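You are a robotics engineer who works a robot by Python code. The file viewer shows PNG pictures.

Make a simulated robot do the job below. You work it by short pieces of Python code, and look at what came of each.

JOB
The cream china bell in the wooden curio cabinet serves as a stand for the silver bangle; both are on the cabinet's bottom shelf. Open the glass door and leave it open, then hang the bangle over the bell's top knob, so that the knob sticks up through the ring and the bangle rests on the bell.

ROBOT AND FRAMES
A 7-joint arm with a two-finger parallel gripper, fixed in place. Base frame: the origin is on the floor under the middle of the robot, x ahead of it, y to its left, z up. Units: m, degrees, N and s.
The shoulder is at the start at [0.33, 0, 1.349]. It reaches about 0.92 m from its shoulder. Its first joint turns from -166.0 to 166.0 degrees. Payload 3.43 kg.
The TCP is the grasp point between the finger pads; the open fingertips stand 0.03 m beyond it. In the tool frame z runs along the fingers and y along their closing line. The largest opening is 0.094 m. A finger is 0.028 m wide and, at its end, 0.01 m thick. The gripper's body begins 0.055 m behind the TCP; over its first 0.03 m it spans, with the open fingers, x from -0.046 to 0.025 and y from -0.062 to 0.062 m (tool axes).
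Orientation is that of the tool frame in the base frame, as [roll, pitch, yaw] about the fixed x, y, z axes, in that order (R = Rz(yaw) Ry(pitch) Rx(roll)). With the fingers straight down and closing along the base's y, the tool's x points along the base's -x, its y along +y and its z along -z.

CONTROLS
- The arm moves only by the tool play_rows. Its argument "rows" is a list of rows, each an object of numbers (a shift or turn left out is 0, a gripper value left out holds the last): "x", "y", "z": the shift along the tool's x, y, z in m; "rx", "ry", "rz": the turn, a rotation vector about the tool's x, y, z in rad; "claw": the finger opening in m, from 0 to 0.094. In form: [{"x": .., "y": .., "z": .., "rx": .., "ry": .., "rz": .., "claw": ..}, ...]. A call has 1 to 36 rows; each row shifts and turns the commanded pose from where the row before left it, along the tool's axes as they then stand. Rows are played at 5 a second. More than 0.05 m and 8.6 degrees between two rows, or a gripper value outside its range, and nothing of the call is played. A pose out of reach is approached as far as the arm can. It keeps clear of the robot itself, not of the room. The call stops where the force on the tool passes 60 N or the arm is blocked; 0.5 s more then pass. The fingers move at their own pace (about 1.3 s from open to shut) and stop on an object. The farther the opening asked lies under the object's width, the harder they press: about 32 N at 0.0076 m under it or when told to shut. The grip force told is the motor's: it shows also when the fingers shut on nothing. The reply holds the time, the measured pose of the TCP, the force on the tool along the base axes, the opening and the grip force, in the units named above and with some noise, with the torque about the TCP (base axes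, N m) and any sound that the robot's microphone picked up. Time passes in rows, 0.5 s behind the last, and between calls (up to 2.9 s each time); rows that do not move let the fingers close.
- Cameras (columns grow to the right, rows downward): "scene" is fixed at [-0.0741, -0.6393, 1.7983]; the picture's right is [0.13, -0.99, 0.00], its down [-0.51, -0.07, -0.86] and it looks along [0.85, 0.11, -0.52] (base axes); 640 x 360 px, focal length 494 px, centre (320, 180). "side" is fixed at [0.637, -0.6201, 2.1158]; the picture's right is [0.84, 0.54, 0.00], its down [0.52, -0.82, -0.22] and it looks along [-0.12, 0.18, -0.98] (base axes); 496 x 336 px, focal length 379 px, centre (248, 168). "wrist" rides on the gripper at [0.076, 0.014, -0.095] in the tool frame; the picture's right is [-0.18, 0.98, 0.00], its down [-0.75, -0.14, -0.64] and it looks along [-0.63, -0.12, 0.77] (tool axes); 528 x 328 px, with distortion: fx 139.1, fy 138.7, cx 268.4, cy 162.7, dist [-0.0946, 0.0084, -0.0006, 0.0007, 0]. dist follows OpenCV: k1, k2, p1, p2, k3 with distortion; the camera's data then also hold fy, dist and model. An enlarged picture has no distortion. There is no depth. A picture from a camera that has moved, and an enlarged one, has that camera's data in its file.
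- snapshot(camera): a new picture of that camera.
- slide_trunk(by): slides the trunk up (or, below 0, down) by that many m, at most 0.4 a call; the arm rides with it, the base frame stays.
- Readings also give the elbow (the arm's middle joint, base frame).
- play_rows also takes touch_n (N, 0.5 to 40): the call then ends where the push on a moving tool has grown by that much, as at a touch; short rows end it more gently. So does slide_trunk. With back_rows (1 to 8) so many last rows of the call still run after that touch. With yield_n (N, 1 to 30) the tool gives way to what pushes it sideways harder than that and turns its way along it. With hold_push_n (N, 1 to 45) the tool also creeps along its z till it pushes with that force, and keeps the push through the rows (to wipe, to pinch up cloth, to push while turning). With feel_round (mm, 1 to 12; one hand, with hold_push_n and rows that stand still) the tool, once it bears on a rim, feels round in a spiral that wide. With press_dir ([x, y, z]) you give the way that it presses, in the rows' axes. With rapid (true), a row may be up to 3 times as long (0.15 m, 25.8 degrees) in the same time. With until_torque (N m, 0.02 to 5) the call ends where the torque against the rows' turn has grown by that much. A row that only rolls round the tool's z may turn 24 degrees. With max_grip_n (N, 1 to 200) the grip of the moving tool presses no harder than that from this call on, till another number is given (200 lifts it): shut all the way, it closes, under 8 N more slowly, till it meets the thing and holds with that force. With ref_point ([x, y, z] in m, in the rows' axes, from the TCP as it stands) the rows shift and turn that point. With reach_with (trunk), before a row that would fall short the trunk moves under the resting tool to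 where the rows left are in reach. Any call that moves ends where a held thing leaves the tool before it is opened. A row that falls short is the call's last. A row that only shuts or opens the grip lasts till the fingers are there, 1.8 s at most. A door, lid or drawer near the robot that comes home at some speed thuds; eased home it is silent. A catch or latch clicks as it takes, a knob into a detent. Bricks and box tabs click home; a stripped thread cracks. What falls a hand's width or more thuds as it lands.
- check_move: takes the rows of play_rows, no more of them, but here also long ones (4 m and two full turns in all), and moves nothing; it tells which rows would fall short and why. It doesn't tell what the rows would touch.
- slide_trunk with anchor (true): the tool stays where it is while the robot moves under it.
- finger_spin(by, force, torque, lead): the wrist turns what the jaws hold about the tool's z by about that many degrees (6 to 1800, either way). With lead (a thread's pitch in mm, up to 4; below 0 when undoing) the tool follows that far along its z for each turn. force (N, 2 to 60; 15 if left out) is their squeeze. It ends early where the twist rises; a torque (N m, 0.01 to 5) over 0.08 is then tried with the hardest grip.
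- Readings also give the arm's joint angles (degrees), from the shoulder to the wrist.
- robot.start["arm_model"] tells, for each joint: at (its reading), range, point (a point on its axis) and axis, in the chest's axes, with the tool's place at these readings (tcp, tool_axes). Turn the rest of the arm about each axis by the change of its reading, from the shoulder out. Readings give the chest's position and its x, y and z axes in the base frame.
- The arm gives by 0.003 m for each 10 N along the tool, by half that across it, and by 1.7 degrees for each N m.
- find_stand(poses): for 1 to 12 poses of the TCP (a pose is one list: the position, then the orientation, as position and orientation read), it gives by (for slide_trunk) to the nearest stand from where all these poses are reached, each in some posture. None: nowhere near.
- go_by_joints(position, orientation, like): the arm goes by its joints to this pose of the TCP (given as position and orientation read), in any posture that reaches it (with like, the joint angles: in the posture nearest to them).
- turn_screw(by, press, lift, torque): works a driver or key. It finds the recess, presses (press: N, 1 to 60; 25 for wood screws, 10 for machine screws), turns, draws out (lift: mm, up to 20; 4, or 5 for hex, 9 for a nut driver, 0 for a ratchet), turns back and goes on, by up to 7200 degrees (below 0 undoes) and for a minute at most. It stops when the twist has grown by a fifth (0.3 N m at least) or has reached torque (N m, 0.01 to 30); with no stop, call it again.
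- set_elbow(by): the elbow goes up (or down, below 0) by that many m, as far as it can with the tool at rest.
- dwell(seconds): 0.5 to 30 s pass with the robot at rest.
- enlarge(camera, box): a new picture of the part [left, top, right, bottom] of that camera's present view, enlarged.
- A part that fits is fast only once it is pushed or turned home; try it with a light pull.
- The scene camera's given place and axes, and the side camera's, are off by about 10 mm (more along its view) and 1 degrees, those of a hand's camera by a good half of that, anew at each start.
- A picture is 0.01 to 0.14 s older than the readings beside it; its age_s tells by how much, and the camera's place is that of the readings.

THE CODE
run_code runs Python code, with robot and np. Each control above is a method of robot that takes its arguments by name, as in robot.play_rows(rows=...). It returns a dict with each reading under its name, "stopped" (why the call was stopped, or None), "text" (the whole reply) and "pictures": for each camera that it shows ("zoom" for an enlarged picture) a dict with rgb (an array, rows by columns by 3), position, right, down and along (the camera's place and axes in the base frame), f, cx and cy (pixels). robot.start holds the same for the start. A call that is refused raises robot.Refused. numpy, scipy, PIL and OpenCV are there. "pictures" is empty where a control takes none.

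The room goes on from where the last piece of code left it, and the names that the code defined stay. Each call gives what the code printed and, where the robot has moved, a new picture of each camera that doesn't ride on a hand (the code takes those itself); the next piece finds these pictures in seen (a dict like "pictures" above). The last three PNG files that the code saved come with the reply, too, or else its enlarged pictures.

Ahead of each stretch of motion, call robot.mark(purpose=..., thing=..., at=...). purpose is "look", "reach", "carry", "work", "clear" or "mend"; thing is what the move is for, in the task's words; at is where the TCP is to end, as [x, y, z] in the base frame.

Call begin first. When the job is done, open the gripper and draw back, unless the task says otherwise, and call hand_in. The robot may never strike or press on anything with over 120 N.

Request:
begin()

```text
The code runs in /workdir/runs/start0.
t: 0.0
position: [0.2844, -0.3782, 1.4823]
orientation: [180.0, -0.1, 180.0]
wrist_force: [0.2, 0.4, 1.0]
wrist_torque: [0.0, 0.01, -0.02]
finger_gap: 0.0941
finger_force: 0.1
joint angles: [42.0, 114.8, 48.8, 109.8, 48.9, 114.8, 9.4]
elbow: [0.5544, -0.2378, 1.5282]
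trunk travel left (down, up): [-0.544, 0.066]
chest position: [0.3299, 0.0005, 1.3477]
chest axes: [[1.0, -0.0002, -0.0001], [0.0002, 1.0, 0.0001], [0.0001, -0.0001, 1.0]]
at 0 s; pictures: scene, side
```

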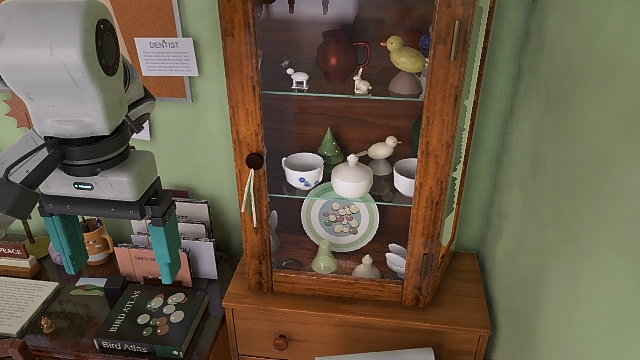

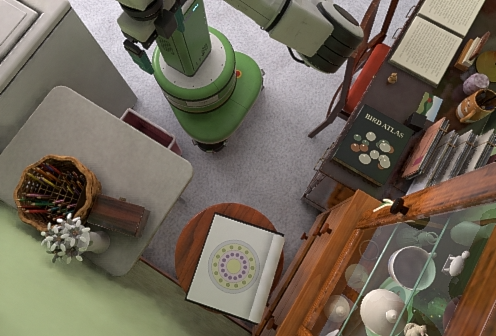

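```python
import json
from PIL import Image
print({k:v for k,v in robot.start.items() if k not in('pictures','text')})
for c,p in robot.start['pictures'].items():
    print(c,{k:v for k,v in p.items() if k!='rgb'})
def save(p,n,s=1):
    im=Image.fromarray(np.asarray(p['rgb']).astype(np.uint8))
    if s!=1: im=im.resize((int(im.width*s),int(im.height*s)),Image.LANCZOS)
    im.save(n)
def info(p): return {k:v for k,v in p.items() if k!='rgb'}
z1=robot.enlarge(camera='scene',box=[200,0,520,340])['pictures']['zoom'];save(z1,'z1.png');print(info(z1),z1['rgb'].shape)
z2=robot.enlarge(camera='scene',box=[260,210,440,310])['pictures']['zoom'];save(z2,'z2.png');print(info(z2))
w0=robot.snapshot(camera='wrist')['pictures']['wrist'];save(w0,'w0.png',2);print(info(w0))
```

```text
{'stopped': None, 't': 0.0, 'position': [0.2844, -0.3782, 1.4823], 'orientation': [180.0, -0.1, 180.0], 'wrist_force': [0.2, 0.4, 1.0], 'wrist_torque': [0.0, 0.01, -0.02], 'finger_gap': 0.0941, 'finger_force': 0.1, 'joint angles': [42.0, 114.8, 48.8, 109.8, 48.9, 114.8, 9.4], 'elbow': [0.5544, -0.2378, 1.5282], 'trunk travel left (down, up)': [-0.544, 0.066], 'chest position': [0.3299, 0.0005, 1.3477], 'chest axes': [[1.0, -0.0002, -0.0001], [0.0002, 1.0, 0.0001], [0.0001, -0.0001, 1.0]], 'arm_model': {'at': [41.97, 114.83, 48.84, 109.79, 48.86, 114.79, 9.39], 'range': [[-164.0, 164.0], [-66.0, 124.0], [-147.0, 147.0], [2.0, 147.0], [-164.0, 164.0], [-115.0, 115.0], [-172.0, 172.0]], 'point': [[-0.0002, 0.0001, 0.1003], [-0.0002, 0.0001, 0.0003], [0.0749, -0.0674, 0.047], [0.2236, -0.2391, 0.1785], [0.1441, -0.2808, 0.2451], [-0.0457, -0.3775, 0.3391], [-0.0458, -0.3776, 0.2691]], 'axis': [[0.0001, -0.0001, -1.0], [-0.6687, -0.7435, 0.0], [0.6748, -0.6069, 0.42], [-0.205, -0.7008, -0.6833], [-0.8956, -0.1473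, 0.4198], [0.1625, -0.9867, 0.0004], [-0.0005, -0.0005, -1.0]], 'slides': [False, False, False, False, False, False, False], 'tcp': [-0.0459, -0.3776, 0.1341], 'tool_axes': [[-1.0, 0.0005, 0.0005], [0.0005, 1.0, -0.0005], [-0.0005, -0.0005, -1.0]]}}
scene {'position': array([-0.0741, -0.6393,  1.7983]), 'right': array([ 0.1339, -0.991 ,  0.    ]), 'down': array([-0.5125, -0.0693, -0.8559]), 'along': array([ 0.8482,  0.1146, -0.5171]), 'f': 494.5, 'cx': 320.0, 'cy': 180.0, 'age_s': 0.067}
wrist {'position': array([ 0.2075, -0.3633,  1.5762]), 'right': array([ 1.846e-01,  9.828e-01, -1.000e-04]), 'down': array([ 0.7534, -0.1415,  0.6422]), 'along': array([ 0.6311, -0.1186, -0.7666]), 'f': 139.1, 'cx': 268.4, 'cy': 162.7, 'fy': 138.7, 'dist': array([-0.0946,  0.0084, -0.0006,  0.0007,  0.    ]), 'model': 'radial', 'age_s': 0.053}
side {'position': array([ 0.637 , -0.6201,  2.1158]), 'right': array([0.844 , 0.5363, 0.    ]), 'down': array([ 0.5234, -0.8237, -0.2183]), 'along': array([-0.1171,  0.1842, -0.9759]), 'f': 379.3, 'cx': 248.0, 'cy': 168.0, 'age_s': 0.084}
{'position': array([-0.0741, -0.6393,  1.7983]), 'right': array([ 0.1339, -0.991 ,  0.    ]), 'down': array([-0.5125, -0.0693, -0.8559]), 'along': array([ 0.8482,  0.1146, -0.5171]), 'f': 523.6, 'cx': 301.2, 'cy': 190.6, 'age_s': 0.067} (360, 640, 3)
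{'position': array([-0.0741, -0.6393,  1.7983]), 'right': array([ 0.1339, -0.991 ,  0.    ]), 'down': array([-0.5125, -0.0693, -0.8559]), 'along': array([ 0.8482,  0.1146, -0.5171]), 'f': 1758.4, 'cx': 213.3, 'cy': -104.4, 'age_s': 0.067}
{'position': array([ 0.2075, -0.3633,  1.5762]), 'right': array([ 1.846e-01,  9.828e-01, -1.000e-04]), 'down': array([ 0.7534, -0.1415,  0.6422]), 'along': array([ 0.6311, -0.1186, -0.7666]), 'f': 139.1, 'cx': 268.4, 'cy': 162.7, 'fy': 138.7, 'dist': array([-0.0946,  0.0084, -0.0006,  0.0007,  0.    ]), 'model': 'radial', 'age_s': 0.053}
at 0 s; pictures: z1.png, z2.png, w0.png
```

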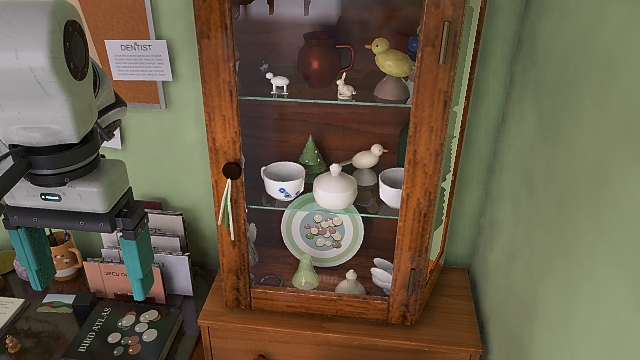

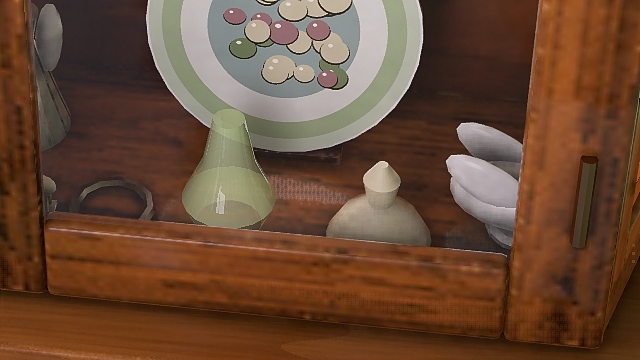

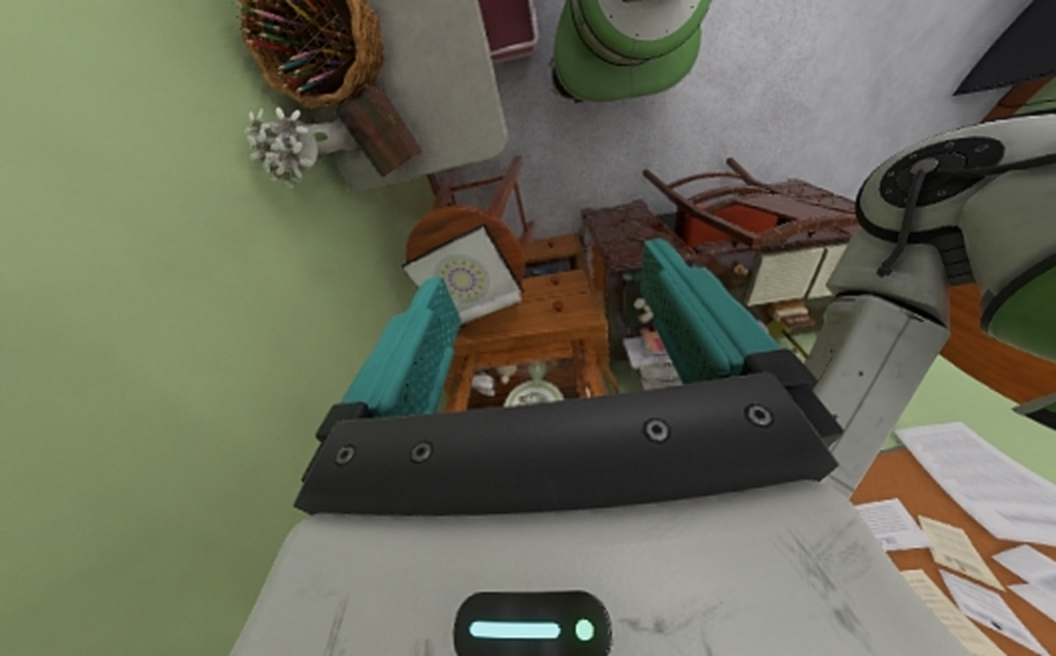

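```python
s1=robot.enlarge(camera='side',box=[290,180,496,336])['pictures']['zoom'];save(s1,'s1.png',2);print(info(s1),s1['rgb'].shape)
s2=robot.enlarge(camera='side',box=[360,180,440,234])['pictures']['zoom'];save(s2,'s2.png',2);print(info(s2))
z3=robot.enlarge(camera='scene',box=[200,135,310,197])['pictures']['zoom'];save(z3,'z3.png',2);print(info(z3))
```

```text
{'position': array([ 0.637 , -0.6201,  2.1158]), 'right': array([0.844 , 0.5363, 0.    ]), 'down': array([ 0.5234, -0.8237, -0.2183]), 'along': array([-0.1171,  0.1842, -0.9759]), 'f': 816.9, 'cx': -38.2, 'cy': -25.8, 'age_s': 0.084} (336, 496, 3)
{'position': array([ 0.637 , -0.6201,  2.1158]), 'right': array([0.844 , 0.5363, 0.    ]), 'down': array([ 0.5234, -0.8237, -0.2183]), 'along': array([-0.1171,  0.1842, -0.9759]), 'f': 2351.6, 'cx': -694.4, 'cy': -73.8, 'age_s': 0.084}
{'position': array([-0.0741, -0.6393,  1.7983]), 'right': array([ 0.1339, -0.991 ,  0.    ]), 'down': array([-0.5125, -0.0693, -0.8559]), 'along': array([ 0.8482,  0.1146, -0.5171]), 'f': 2871.6, 'cx': 697.4, 'cy': 261.3, 'age_s': 0.067}
at 0 s; pictures: s1.png, s2.png, z3.png
```

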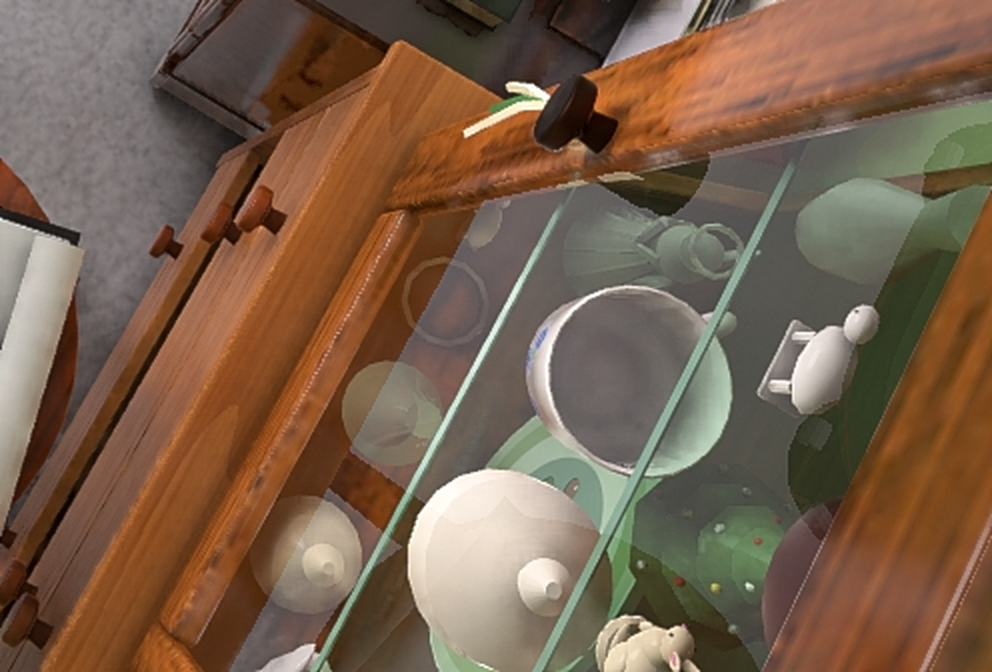

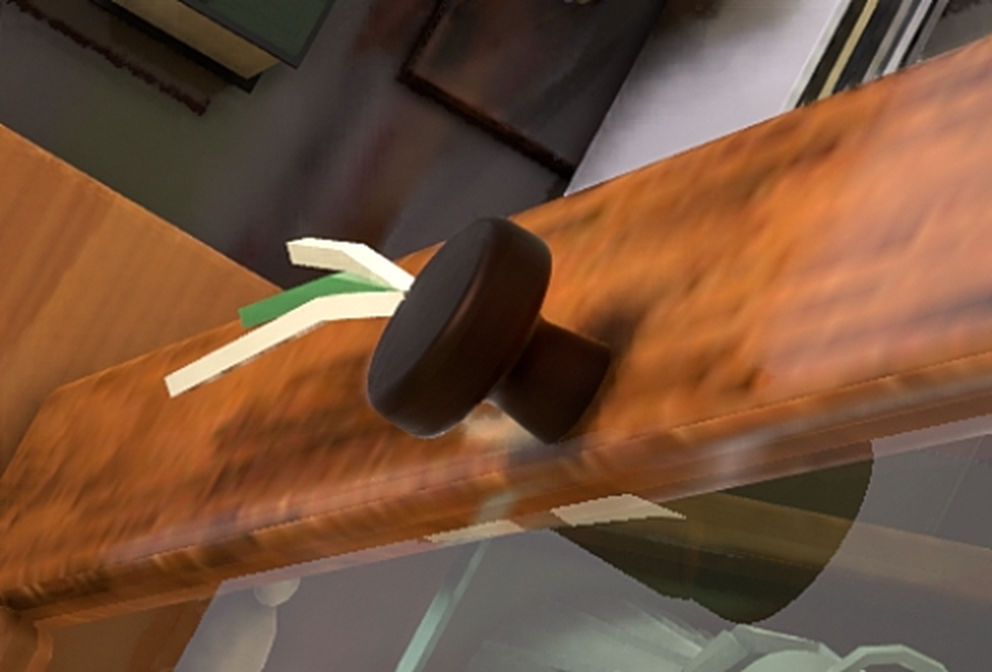

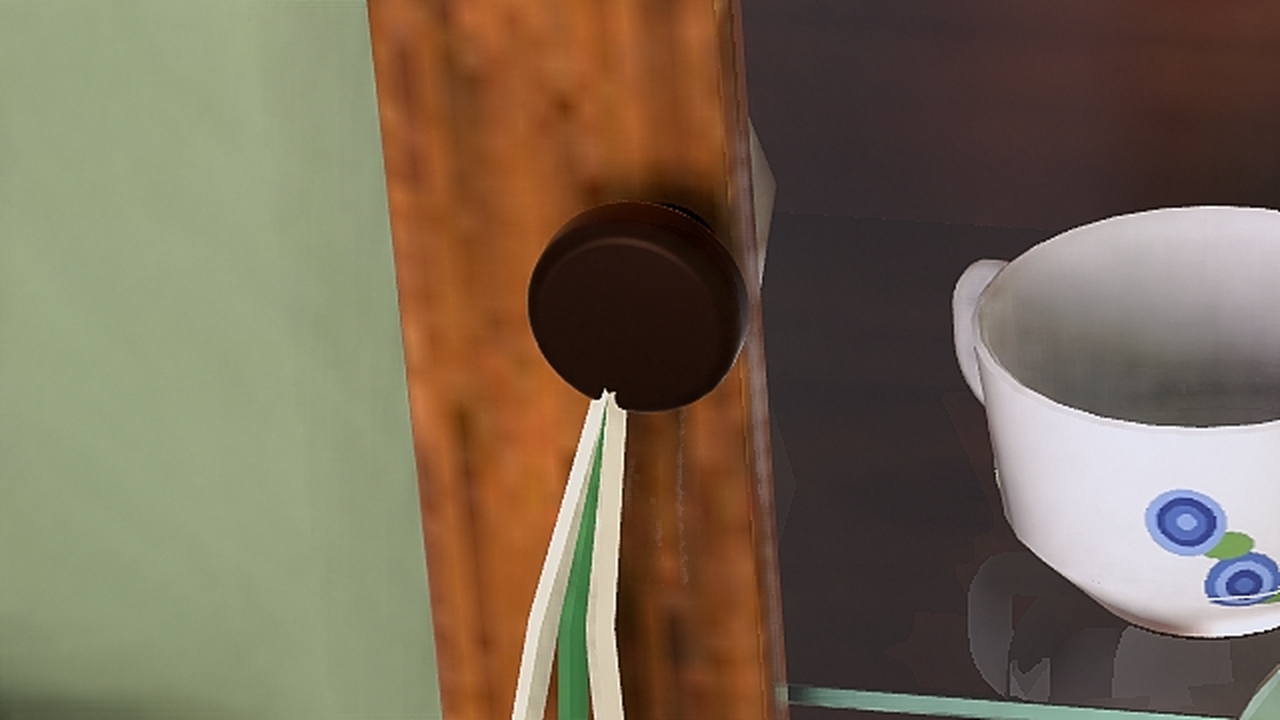

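```python
import cv2
from scipy.spatial.transform import Rotation as Rot
np.set_printoptions(precision=4,suppress=True,linewidth=160)
def ray(p,u,v):
    if 'dist' in p and p['dist'] is not None:
        K=np.array([[p['f'],0,p['cx']],[0,p.get('fy',p['f']),p['cy']],[0,0,1.]])
        xy=cv2.undistortPointsIter(np.array([[[u,v]]],float),K,np.array(p['dist'],float),None,None,(cv2.TERM_CRITERIA_COUNT|cv2.TERM_CRITERIA_EPS,100,1e-10))[0,0]
        x,y=xy
    else:
        x=(u-p['cx'])/p['f'];y=(v-p['cy'])/p['f']
    d=np.array(p['right'])*x+np.array(p['down'])*y+np.array(p['along'])
    return np.array(p['position'],float),d/np.linalg.norm(d)
def proj(p,X):
    d=np.asarray(X,float)-np.array(p['position'])
    x=d@np.array(p['right']);y=d@np.array(p['down']);z=d@np.array(p['along'])
    x=x/z;y=y/z
    if 'dist' in p and p['dist'] is not None:
        k1,k2,p1,p2,k3=p['dist'];r2=x*x+y*y;f=1+k1*r2+k2*r2**2+k3*r2**3
        x,y=x*f+2*p1*x*y+p2*(r2+2*x*x),y*f+p1*(r2+2*y*y)+2*p2*x*y
    return np.stack([p['cx']+p['f']*x,p['cy']+p.get('fy',p['f'])*y],-1)
def tri(*obs):
    A=np.zeros((3,3));b=np.zeros(3);rs=[ray(*o) for o in obs]
    for o,d in rs:
        M=np.eye(3)-np.outer(d,d);A+=M;b+=M@o
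    X=np.linalg.solve(A,b)
    return X,[round(float(np.linalg.norm(np.cross(X-o,d))),4) for o,d in rs]
def onz(p,u,v,z):
    o,d=ray(p,u,v);return o+d*(z-o[2])/d[2]
sc0=robot.start['pictures']['scene'];sd0=robot.start['pictures']['side']
print('knob face',tri((z3,316,161),(s2,215,158)))
print('ribbon top',tri((z3,304,197),(s2,205,146)))
print('bell top',tri((z2,382,163),(s1,164,285)))
print('bowl top',tri((sc0,353,154.5),(s1,277,297)))
print('bangle',tri((z2,112,207),(s1,222.5,150.5)))
print('door glass BL',tri((z2,46,213),(s1,207,105)))
print('door glass BR',tri((z2,509,254),(s1,98,324)))
print('chest front-left top corner',tri((sc0,222,303),(s1,198,21)))
print('drawer knob',tri((sc0,280,344),(s1,126,104)))
print('sheep head',tri((sc0,290,71),(s1,430,162)))
z4=robot.enlarge(camera='scene',box=[380,0,520,80])['pictures']['zoom'];save(z4,'z4.png',2)
z5=robot.enlarge(camera='scene',box=[350,230,510,350])['pictures']['zoom'];save(z5,'z5.png',2)
z6=robot.enlarge(camera='scene',box=[210,230,370,350])['pictures']['zoom'];save(z6,'z6.png',2)
```

```text
knob face (array([ 0.8605, -0.3601,  1.2626]), [0.0053, 0.0053])
ribbon top (array([ 0.8594, -0.3539,  1.2469]), [0.0059, 0.0059])
bell top (array([ 0.9589, -0.6218,  0.9445]), [0.0056, 0.0056])
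bowl top (array([ 0.9823, -0.5713,  1.233 ]), [0.0058, 0.0058])
bangle (array([ 0.958 , -0.4126,  0.8784]), [0.0072, 0.0072])
door glass BL (array([ 0.8975, -0.3753,  0.9208]), [0.0072, 0.0072])
door glass BR (array([ 0.918 , -0.7174,  0.9026]), [0.0076, 0.0076])
chest front-left top corner (array([ 0.8404, -0.2473,  0.8372]), [0.0049, 0.0049])
drawer knob (array([ 0.8248, -0.4028,  0.7198]), [0.0052, 0.0052])
sheep head (array([ 0.9556, -0.4283,  1.4446]), [0.0057, 0.0057])
at 0 s; pictures: z4.png, z5.png, z6.png
```

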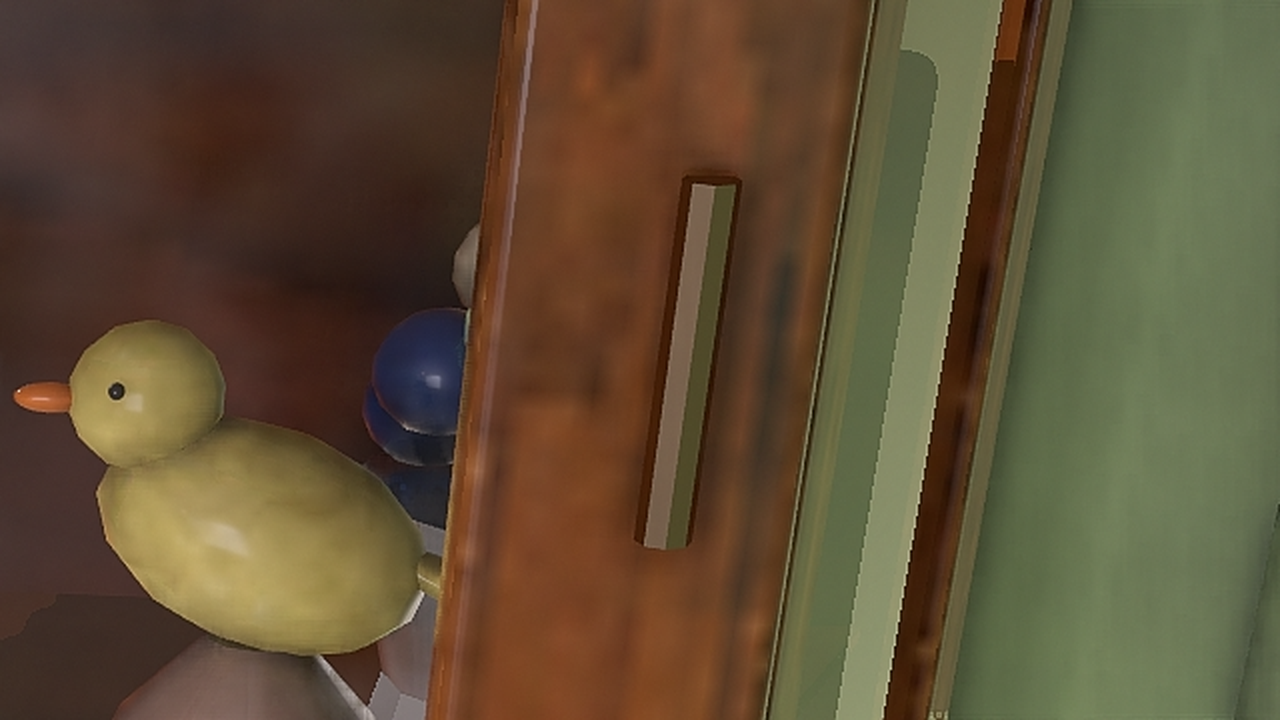

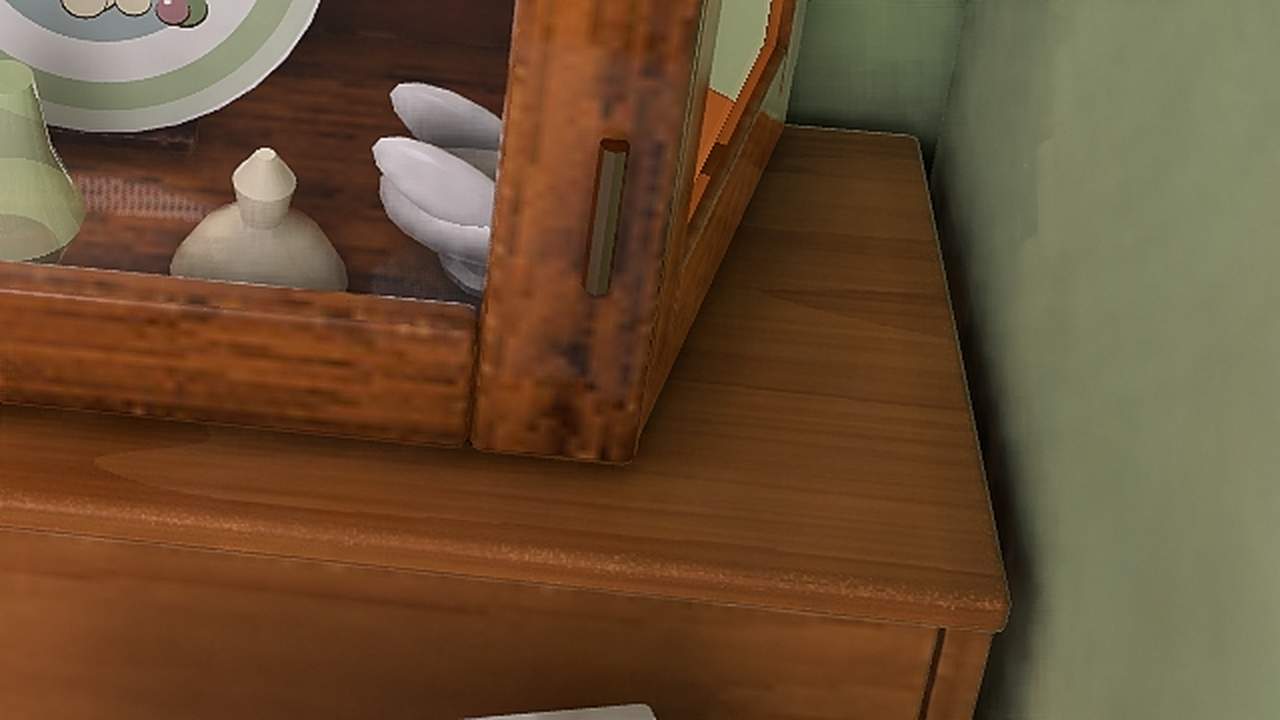

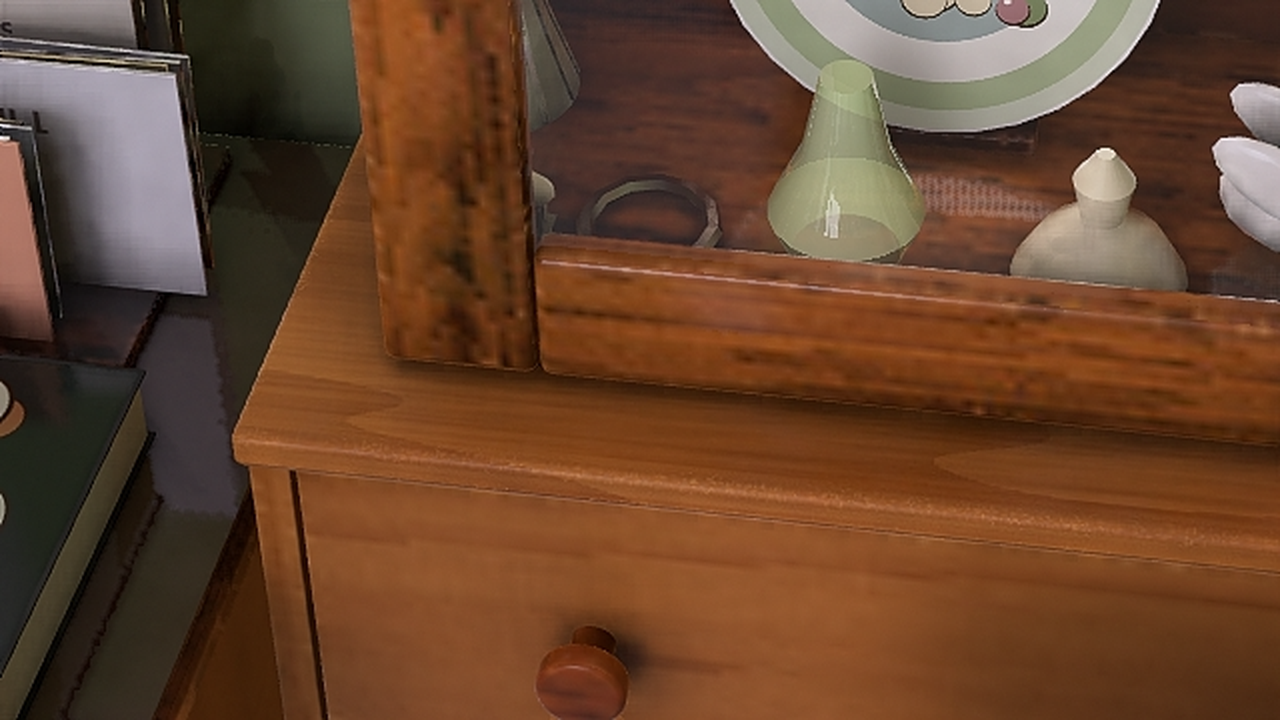

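```python
am=robot.start['arm_model']
AT=np.array(am['at']);PT=np.array(am['point']);AX=np.array(am['axis']);RG=np.array(am['range'])
print(np.array(am['tool_axes']))
def fk(q,chest=np.array([0.3299,0.0005,1.3477]),allp=False):
    R=np.eye(3);t=np.zeros(3);pts=[]
    for i in range(7):
        pts.append(R@PT[i]+t+chest)
        Ri=Rot.from_rotvec(AX[i]/np.linalg.norm(AX[i])*np.radians(q[i]-AT[i])).as_matrix()
        t=t+R@(PT[i]-Ri@PT[i]);R=R@Ri
    p=R@np.array(am['tcp'])+t+chest;Rt=R@np.array(am['tool_axes']).T
    return (p,Rt,np.array(pts)) if allp else (p,Rt)
print(fk(np.zeros(7),allp=True))
for e in (2,10,20,30,45,60,90):
    P=fk([0,0,0,e,0,0,0],allp=True)[2];print(e,np.linalg.norm(P[5]-P[1]))
def onx(p,u,v,x):
    o,d=ray(p,u,v);return o+d*(x-o[0])/d[0]
for x in (0.88,0.89,0.90,0.91):
    print(x,'hinge top',onx(z4,356,90,x),'hinge low',onx(z5,307,72,x),'door BR',onx(z5,317,231,x),'BL',onx(z6,193,178,x), 'edge at knob',onx(z3,200,150,x))
print('chest corners',onz(z5,504,298,0.837),onz(z5,459,68,0.837),onz(z6,117,216,0.837))
print('chest front edge in side',onz(s1,197,22,0.837),onz(s1,22,334,0.837))
w1=robot.enlarge(camera='wrist',box=[205,135,325,210])['pictures']['zoom'];save(w1,'w1.png',2);print(info(w1))
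s3=robot.enlarge(camera='side',box=[270,256,388,336])['pictures']['zoom'];save(s3,'s3.png',2)
s4=robot.enlarge(camera='side',box=[315,185,433,265])['pictures']['zoom'];save(s4,'s4.png',2)
```

```text
[[-1.      0.0005  0.0005]
 [ 0.0005  1.     -0.0005]
 [-0.0005 -0.0005 -1.    ]]
(array([ 0.3295, -0.0641,  0.443 ]), array([[-1.    , -0.0001,  0.    ],
       [-0.0001,  1.    , -0.0001],
       [-0.    , -0.0001, -1.    ]]), array([[ 0.3297,  0.0006,  1.448 ],
       [ 0.3297,  0.0006,  1.348 ],
       [ 0.3297,  0.0006,  1.2367],
       [ 0.3672,  0.0006,  0.977 ],
       [ 0.3297,  0.0006,  0.8717],
       [ 0.3296, -0.0641,  0.648 ],
       [ 0.3295, -0.0641,  0.578 ]]))
2 0.7041804020973637
10 0.7068520966482594
20 0.705406482352401
30 0.6986565374685931
45 0.6787138991729638
60 0.6473210331161504
90 0.5526379382750293
0.88 hinge top [ 0.88   -0.7659  1.5803] hinge low [ 0.88   -0.7675  1.029 ] door BR [ 0.88   -0.7948  0.856 ] BL [ 0.88   -0.3135  0.8562] edge at knob [ 0.88   -0.313   1.2518]
0.89 hinge top [ 0.89   -0.7672  1.578 ] hinge low [ 0.89   -0.7689  1.0209] door BR [ 0.89   -0.7965  0.8461] BL [ 0.89   -0.3101  0.8463] edge at knob [ 0.89   -0.3096  1.2461]
0.9 hinge top [ 0.9    -0.7686  1.5758] hinge low [ 0.9    -0.7702  1.0128] door BR [ 0.9    -0.7981  0.8362] BL [ 0.9    -0.3067  0.8364] edge at knob [ 0.9    -0.3062  1.2404]
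0.91 hinge top [ 0.91   -0.7699  1.5735] hinge low [ 0.91   -0.7715  1.0048] door BR [ 0.91   -0.7997  0.8263] BL [ 0.91   -0.3033  0.8266] edge at knob [ 0.91   -0.3027  1.2346]
chest corners [ 0.8429 -0.9488  0.837 ] [ 1.1449 -0.9516  0.837 ] [ 0.8437 -0.2522  0.837 ]
chest front edge in side [ 0.8395 -0.2445  0.837 ] [ 0.8465 -0.786   0.837 ]
{'position': array([ 0.2075, -0.3633,  1.5762]), 'right': array([ 0.1846,  0.9828, -0.0001]), 'down': array([ 0.7534, -0.1415,  0.6422]), 'along': array([ 0.6311, -0.1186, -0.7666]), 'f': 589.2, 'cx': 279.5, 'cy': 120.2, 'age_s': 0.053}
at 0 s; pictures: w1.png, s3.png, s4.png
```

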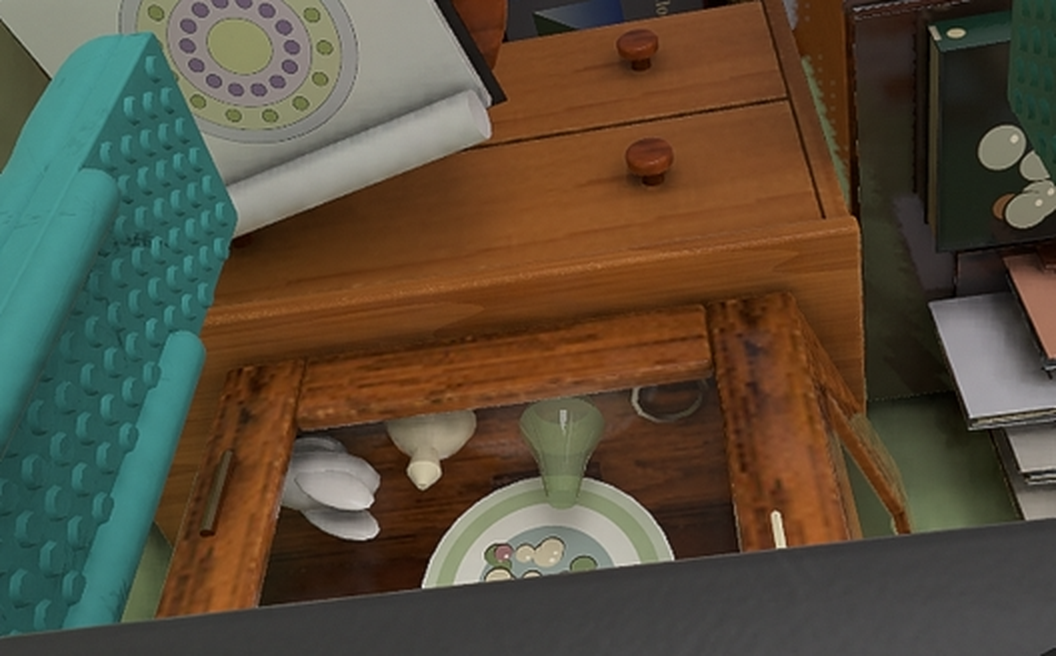

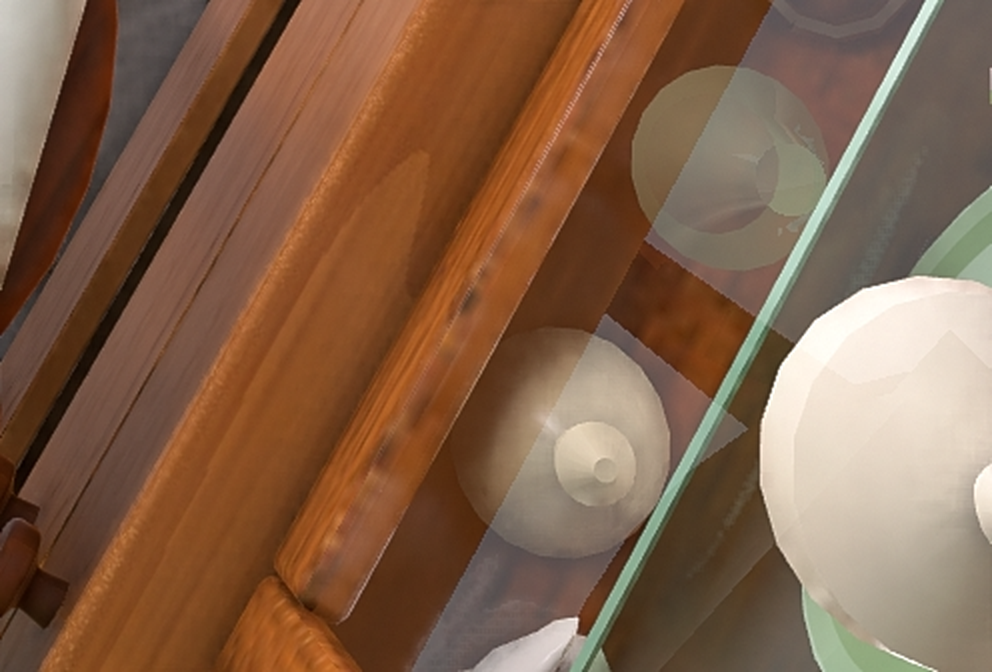

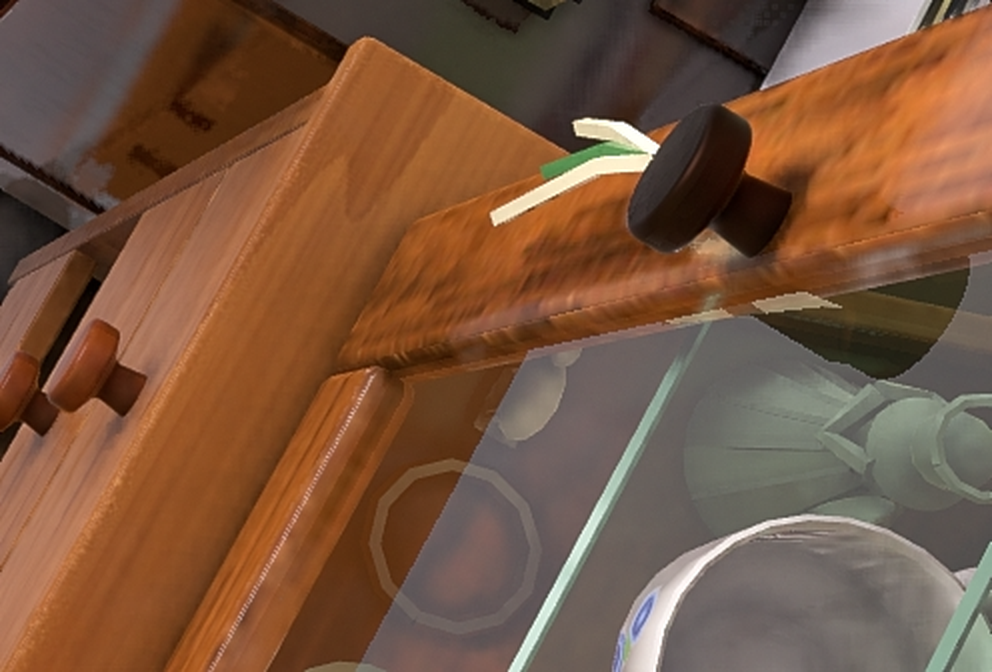

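```python
from scipy.spatial.transform import Slerp
def Rtool(yaw,pitch,roll):
    # pitch: below horizontal; roll 0 = camera (tool x) on top; roll about tool z
    y,p=np.radians([yaw,pitch])
    z=np.array([np.cos(y)*np.cos(p),np.sin(y)*np.cos(p),-np.sin(p)])
    x=np.array([np.cos(y)*np.sin(p),np.sin(y)*np.sin(p),np.cos(p)])
    return np.stack([x,np.cross(z,x),z],1)@Rot.from_euler('z',roll,degrees=True).as_matrix()
def Rof(r): return Rot.from_euler('xyz',r['orientation'],degrees=True).as_matrix()
def eul(R): return Rot.from_matrix(R).as_euler('xyz',degrees=True)
def rows_from(p0,R0,poses):
    rows=[];p=np.array(p0,float);R=R0
    for ps in poses:
        d=R.T@(ps[0]-p);rv=Rot.from_matrix(R.T@ps[1]).as_rotvec()
        r=dict(x=d[0],y=d[1],z=d[2],rx=rv[0],ry=rv[1],rz=rv[2])
        if len(ps)>2 and ps[2] is not None: r['claw']=ps[2]
        rows.append({k:float(v) for k,v in r.items()});p=np.array(ps[0],float);R=ps[1]
    return rows
def interp(p0,R0,p1,R1,n,ease=False):
    s=Slerp([0,1],Rot.from_matrix([R0,R1]));out=[]
    for i in range(1,n+1):
        t=i/n
        if ease: t=0.5*t+0.5*t*t*(3-2*t)
        out.append((np.array(p0)*(1-t)+np.array(p1)*t,s(min(t,1)).as_matrix()))
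    return out
def ik(q,p,R,chest=np.array([0.3299,0.0005,1.3477]),it=30):
    q=np.array(q,float)
    for _ in range(it):
        pc,Rc=fk(q,chest);e=np.r_[p-pc,0.3*Rot.from_matrix(R@Rc.T).as_rotvec()]
        if np.linalg.norm(e)<2e-4:break
        J=np.zeros((6,7))
        for j in range(7):
            qq=q.copy();qq[j]+=0.1;p2,R2=fk(qq,chest)
            J[:,j]=np.r_[p2-pc,0.3*Rot.from_matrix(R2@Rc.T).as_rotvec()]/np.radians(0.1)
        q=np.clip(q+np.degrees(J.T@np.linalg.solve(J@J.T+1e-4*np.eye(6),e)),RG[:,0],RG[:,1])
    return q,np.linalg.norm(e)
H=np.array([0.887,-0.768,0]);K=np.array([0.866,-0.360,1.262])
def Rz(a): return Rot.from_euler('z',a,degrees=True).as_matrix()
def doorpose(th,a,roll,back=0.018,pitch=0):
    k=H+Rz(th)@(K-H);R=Rtool(th-a,pitch,roll);return k-R[:,2]*back,R
p0=np.array(robot.start['position']);R0=Rof(robot.start)
for roll in (90,-90):
  print('roll',roll,'tool x',Rtool(0,0,roll)[:,0])
  for a0,a1 in ((30,85),(60,85)):
    ps=[doorpose(0,a0,roll,0.10),doorpose(0,a0,roll)]+[doorpose(t,a0+(a1-a0)*t/80,roll) for t in (20,40,60,70,75,80)]
    print(a0,a1,robot.check_move(rows=rows_from(p0,R0,ps))['text'])
    q=np.array(robot.start['joint angles']);pp,RR=p0,R0
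    for P in ps:
        for w in interp(pp,RR,*P,12): q,e=ik(q,*w)
        pp,RR=P;print('   ',q.round(0),round(e,4),fk(q,allp=True)[2][3])
```

```text
roll 90 tool x [ 0. -1.  0.]
30 85 would fall short: row 1, 2, 3, 4, 5, 6 (row 1: joint 4 at its end (1 is at the shoulder); short by 0.332 m and 63.0 degrees; another posture of the arm reaches the last pose; with reach_with the robot looks for a place from which the rows are in reach)
    [  2. 124. 147. 135. 164.  90. -68.] 0.1388 [ 0.6538 -0.0327  1.5294]
    [  5. 124. 147. 119. 164.  77. -69.] 0.1241 [ 0.6519 -0.0479  1.5294]
    [ 19. 124. 147. 133. 164. 101. -66.] 0.0118 [ 0.6297 -0.1266  1.5294]
    [ 41. 120. 140. 129. 138. 115. -66.] 0.0002 [ 0.567  -0.2378  1.5089]
    [ 63. 114. 140. 102. 123. 115. -58.] 0.0002 [ 0.4705 -0.3222  1.4707]
    [ 72. 107. 142.  80. 122. 112. -48.] 0.0002 [ 0.4185 -0.3524  1.429 ]
    [ 78. 102. 144.  64. 122. 108. -41.] 0.0001 [ 0.3854 -0.3648  1.3974]
    [ 86.  93. 147.  38. 122. 102. -29.] 0.0002 [ 0.3364 -0.3721  1.337 ]
60 85 would fall short: row 1, 2, 3, 4, 5, 6, 7, 8 (row 1: joint 4 at its end (1 is at the shoulder); short by 0.366 m and 59.0 degrees; another posture of the arm reaches the last pose; with reach_with the robot looks for a place from which the rows are in reach)
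    [-23.  26.  53. 131. 139.  52.  94.] 0.0001 [0.511  0.0454 1.0253]
    [-11.  34.  51. 118. 146.  44.  88.] 0.0001 [0.5567 0.0164 1.0526]
    [108.  50. -73. 136. 164.  68. 138.] 0.0911 [ 0.2719 -0.2883  1.1194]
    [135.  88. -92. 131. 164.  30. 172.] 0.1083 [ 0.0956 -0.2892  1.3316]
    [138.  86. -90. 100. 164. -20. 172.] 0.107 [ 0.0787 -0.2741  1.3236]
    [130.  85. -86.  74. 164. -44. 172.] 0.0944 [ 0.123  -0.3083  1.3171]
    [122.  84. -83.  56. 164. -58. 172.] 0.0814 [ 0.1661 -0.333   1.3167]
    [ 99.  87. -75.   8. 164. -87. 172.] 0.039 [ 0.3051 -0.3714  1.3403]
roll -90 tool x [0. 1. 0.]
30 85 would fall short: row 1, 2, 3, 4, 5, 6, 7, 8 (row 1: the arm would meet the robot's body; short by 0.495 m and 125.0 degrees; another posture of the arm reaches the last pose; with reach_with the robot looks for a place from which the rows are in reach)
    [  2. 124. 147. 135. 164.  90. 112.] 0.1386 [ 0.6538 -0.0329  1.5294]
    [  5. 124. 147. 119. 164.  77. 111.] 0.1239 [ 0.6519 -0.0481  1.5294]
    [ 19. 124. 147. 133. 164. 101. 114.] 0.0116 [ 0.6296 -0.1267  1.5294]
    [ 41. 120. 140. 129. 138. 115. 114.] 0.0002 [ 0.567  -0.2379  1.5088]
    [ 63. 114. 140. 102. 123. 115. 122.] 0.0002 [ 0.4704 -0.3223  1.4705]
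    [ 72. 107. 142.  80. 122. 112. 132.] 0.0002 [ 0.4184 -0.3525  1.4289]
    [ 78. 102. 144.  64. 122. 108. 139.] 0.0001 [ 0.3853 -0.3648  1.3972]
    [ 86.  93. 147.  38. 122. 102. 151.] 0.0002 [ 0.3362 -0.3721  1.3367]
60 85 would fall short: row 1, 2, 3, 4, 5, 6, 7, 8 (row 1: the arm would meet the robot's body; short by 0.531 m and 144.0 degrees; another posture of the arm reaches the last pose; with reach_with the robot looks for a place from which the rows are in reach)
    [-45.  66. 101. 124. 164.  23. 172.] 0.268 [0.594  0.2096 1.1883]
    [-31.  65.  95. 111. 164.  23. 172.] 0.2606 [0.6374 0.1402 1.1902]
    [-15.  97. 124. 140. 164.  81. 153.] 0.2744 [0.6952 0.0698 1.3734]
    [ 35. 123. 144. 134. 158. 107. 115.] 0.0 [ 0.5856 -0.2067  1.5229]
    [ 57. 112. 136. 107. 134. 115. 125.] 0.0002 [ 0.5023 -0.3092  1.4634]
    [ 68. 106. 137.  83. 129. 113. 134.] 0.0002 [ 0.4417 -0.3472  1.4227]
    [ 75. 101. 139.  66. 128. 110. 140.] 0.0001 [ 0.4018 -0.3626  1.3921]
    [ 85.  92. 144.  38. 125. 103. 152.] 0.0 [ 0.3388 -0.3718  1.3319]
at 0 s; pictures: scene, side
```

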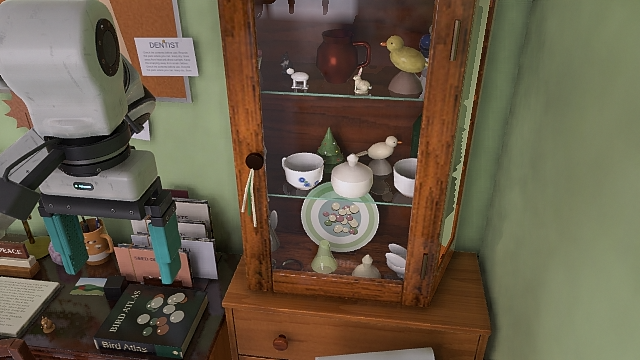

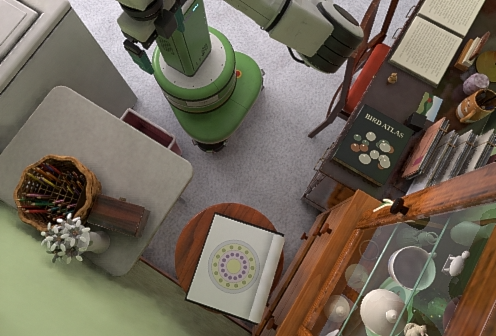

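```python
q0=np.array(robot.start['joint angles'])
A0=40
pre=doorpose(0,A0,90,0.09)
sols=[]
for seed in ([-30,100,90,110,90,30,0],[-25,90,70,110,90,40,0],[-25,75,65,110,90,40,0],[-20,60,55,110,90,40,0]):
    q,e=ik(seed,*pre,it=100);sols.append(q);print(q.round(0),e,fk(q,allp=True)[2][[3,5]].ravel())
def jpath(qa,qb,n,ca=None,cb=None):
    out=[]
    for i in range(1,n+1):
        t=i/n;t=0.4*t+0.6*t*t*(3-2*t)
        out.append(fk(qa+(qb-qa)*t) if ca is None else fk(qa+(qb-qa)*t,ca+(cb-ca)*t))
    return out
def rowmax(rows): return max(np.linalg.norm([r.get('x',0),r.get('y',0),r.get('z',0)]) for r in rows),max(np.degrees(np.linalg.norm([r.get('rx',0),r.get('ry',0),r.get('rz',0)])) for r in rows)
for q in sols[1:3]:
    path=jpath(q0,q,28)
    print(rowmax(rows_from(p0,R0,path)))
    print(np.array([p for p,_ in path])[::3])
    ps=path+[doorpose(0,A0,90)]+[doorpose(t,A0+(85-A0)*t/80,90) for t in (15,30,45,60,70,76,80)]
    r=robot.check_move(rows=rows_from(p0,R0,ps));print(r)
```

```text
[ -6. 124. 147. 135. 164.  82. -68.] 0.24454946828784158 [ 0.6551  0.0171  1.5294  0.6265 -0.1877  1.2603]
[ 39.  16.   1. 133. 164.  59.  90.] 0.09574991103543617 [ 0.4388 -0.0881  1.0026  0.6448 -0.1787  1.2565]
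[ 42.  17.  -2. 133. 164.  59.  91.] 0.09426831234662521 [ 0.4367 -0.0921  1.003   0.6448 -0.1787  1.2567]
[ 44.  17.  -5. 133. 164.  59.  92.] 0.09274707747227486 [ 0.4344 -0.0964  1.0035  0.6447 -0.1787  1.2568]
(np.float64(0.04018278832672862), np.float64(6.852911144441321))
[[ 0.2842 -0.3835  1.4806]
 [ 0.2877 -0.4116  1.4777]
 [ 0.3012 -0.4491  1.4799]
 [ 0.3369 -0.4892  1.4867]
 [ 0.4054 -0.521   1.4871]
 [ 0.5023 -0.5303  1.4658]
 [ 0.6059 -0.5071  1.4173]
 [ 0.6903 -0.455   1.3541]
 [ 0.7429 -0.3925  1.2968]
 [ 0.7675 -0.3429  1.2597]]
{'stopped': None, 'text': 'would fall short: row 29, 30, 31, 32, 33, 34, 35, 36 (row 29: joint 5 at its end (1 is at the shoulder); short by 0.053 m and 11.0 degrees; another posture of the arm reaches the last pose; with reach_with the robot looks for a place from which the rows are in reach)', 'would fall short': 'row 29, 30, 31, 32, 33, 34, 35, 36 (row 29: joint 5 at its end (1 is at the shoulder); short by 0.053 m and 11.0 degrees; another posture of the arm reaches the last pose; with reach_with the robot looks for a place from which the rows are in reach)', 'pictures': {}}
(np.float64(0.04090552827746708), np.float64(6.932994726963401))
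[[ 0.2839 -0.3834  1.4809]
 [ 0.2859 -0.4109  1.4793]
 [ 0.2977 -0.4478  1.4835]
 [ 0.3323 -0.4874  1.4927]
 [ 0.4007 -0.5194  1.495 ]
 [ 0.4988 -0.5295  1.4736]
 [ 0.6039 -0.5072  1.4233]
 [ 0.6896 -0.4555  1.3576]
 [ 0.743  -0.3926  1.2985]
 [ 0.768  -0.3425  1.2605]]
{'stopped': None, 'text': 'would fall short: row 29, 30, 31, 32, 33, 34, 35, 36 (row 29: joint 5 at its end (1 is at the shoulder); short by 0.062 m and 12.0 degrees; another posture of the arm reaches the last pose; with reach_with the robot looks for a place from which the rows are in reach)', 'would fall short': 'row 29, 30, 31, 32, 33, 34, 35, 36 (row 29: joint 5 at its end (1 is at the shoulder); short by 0.062 m and 12.0 degrees; another posture of the arm reaches the last pose; with reach_with the robot looks for a place from which the rows are in reach)', 'pictures': {}}
at 0 s; pictures: scene, side
```

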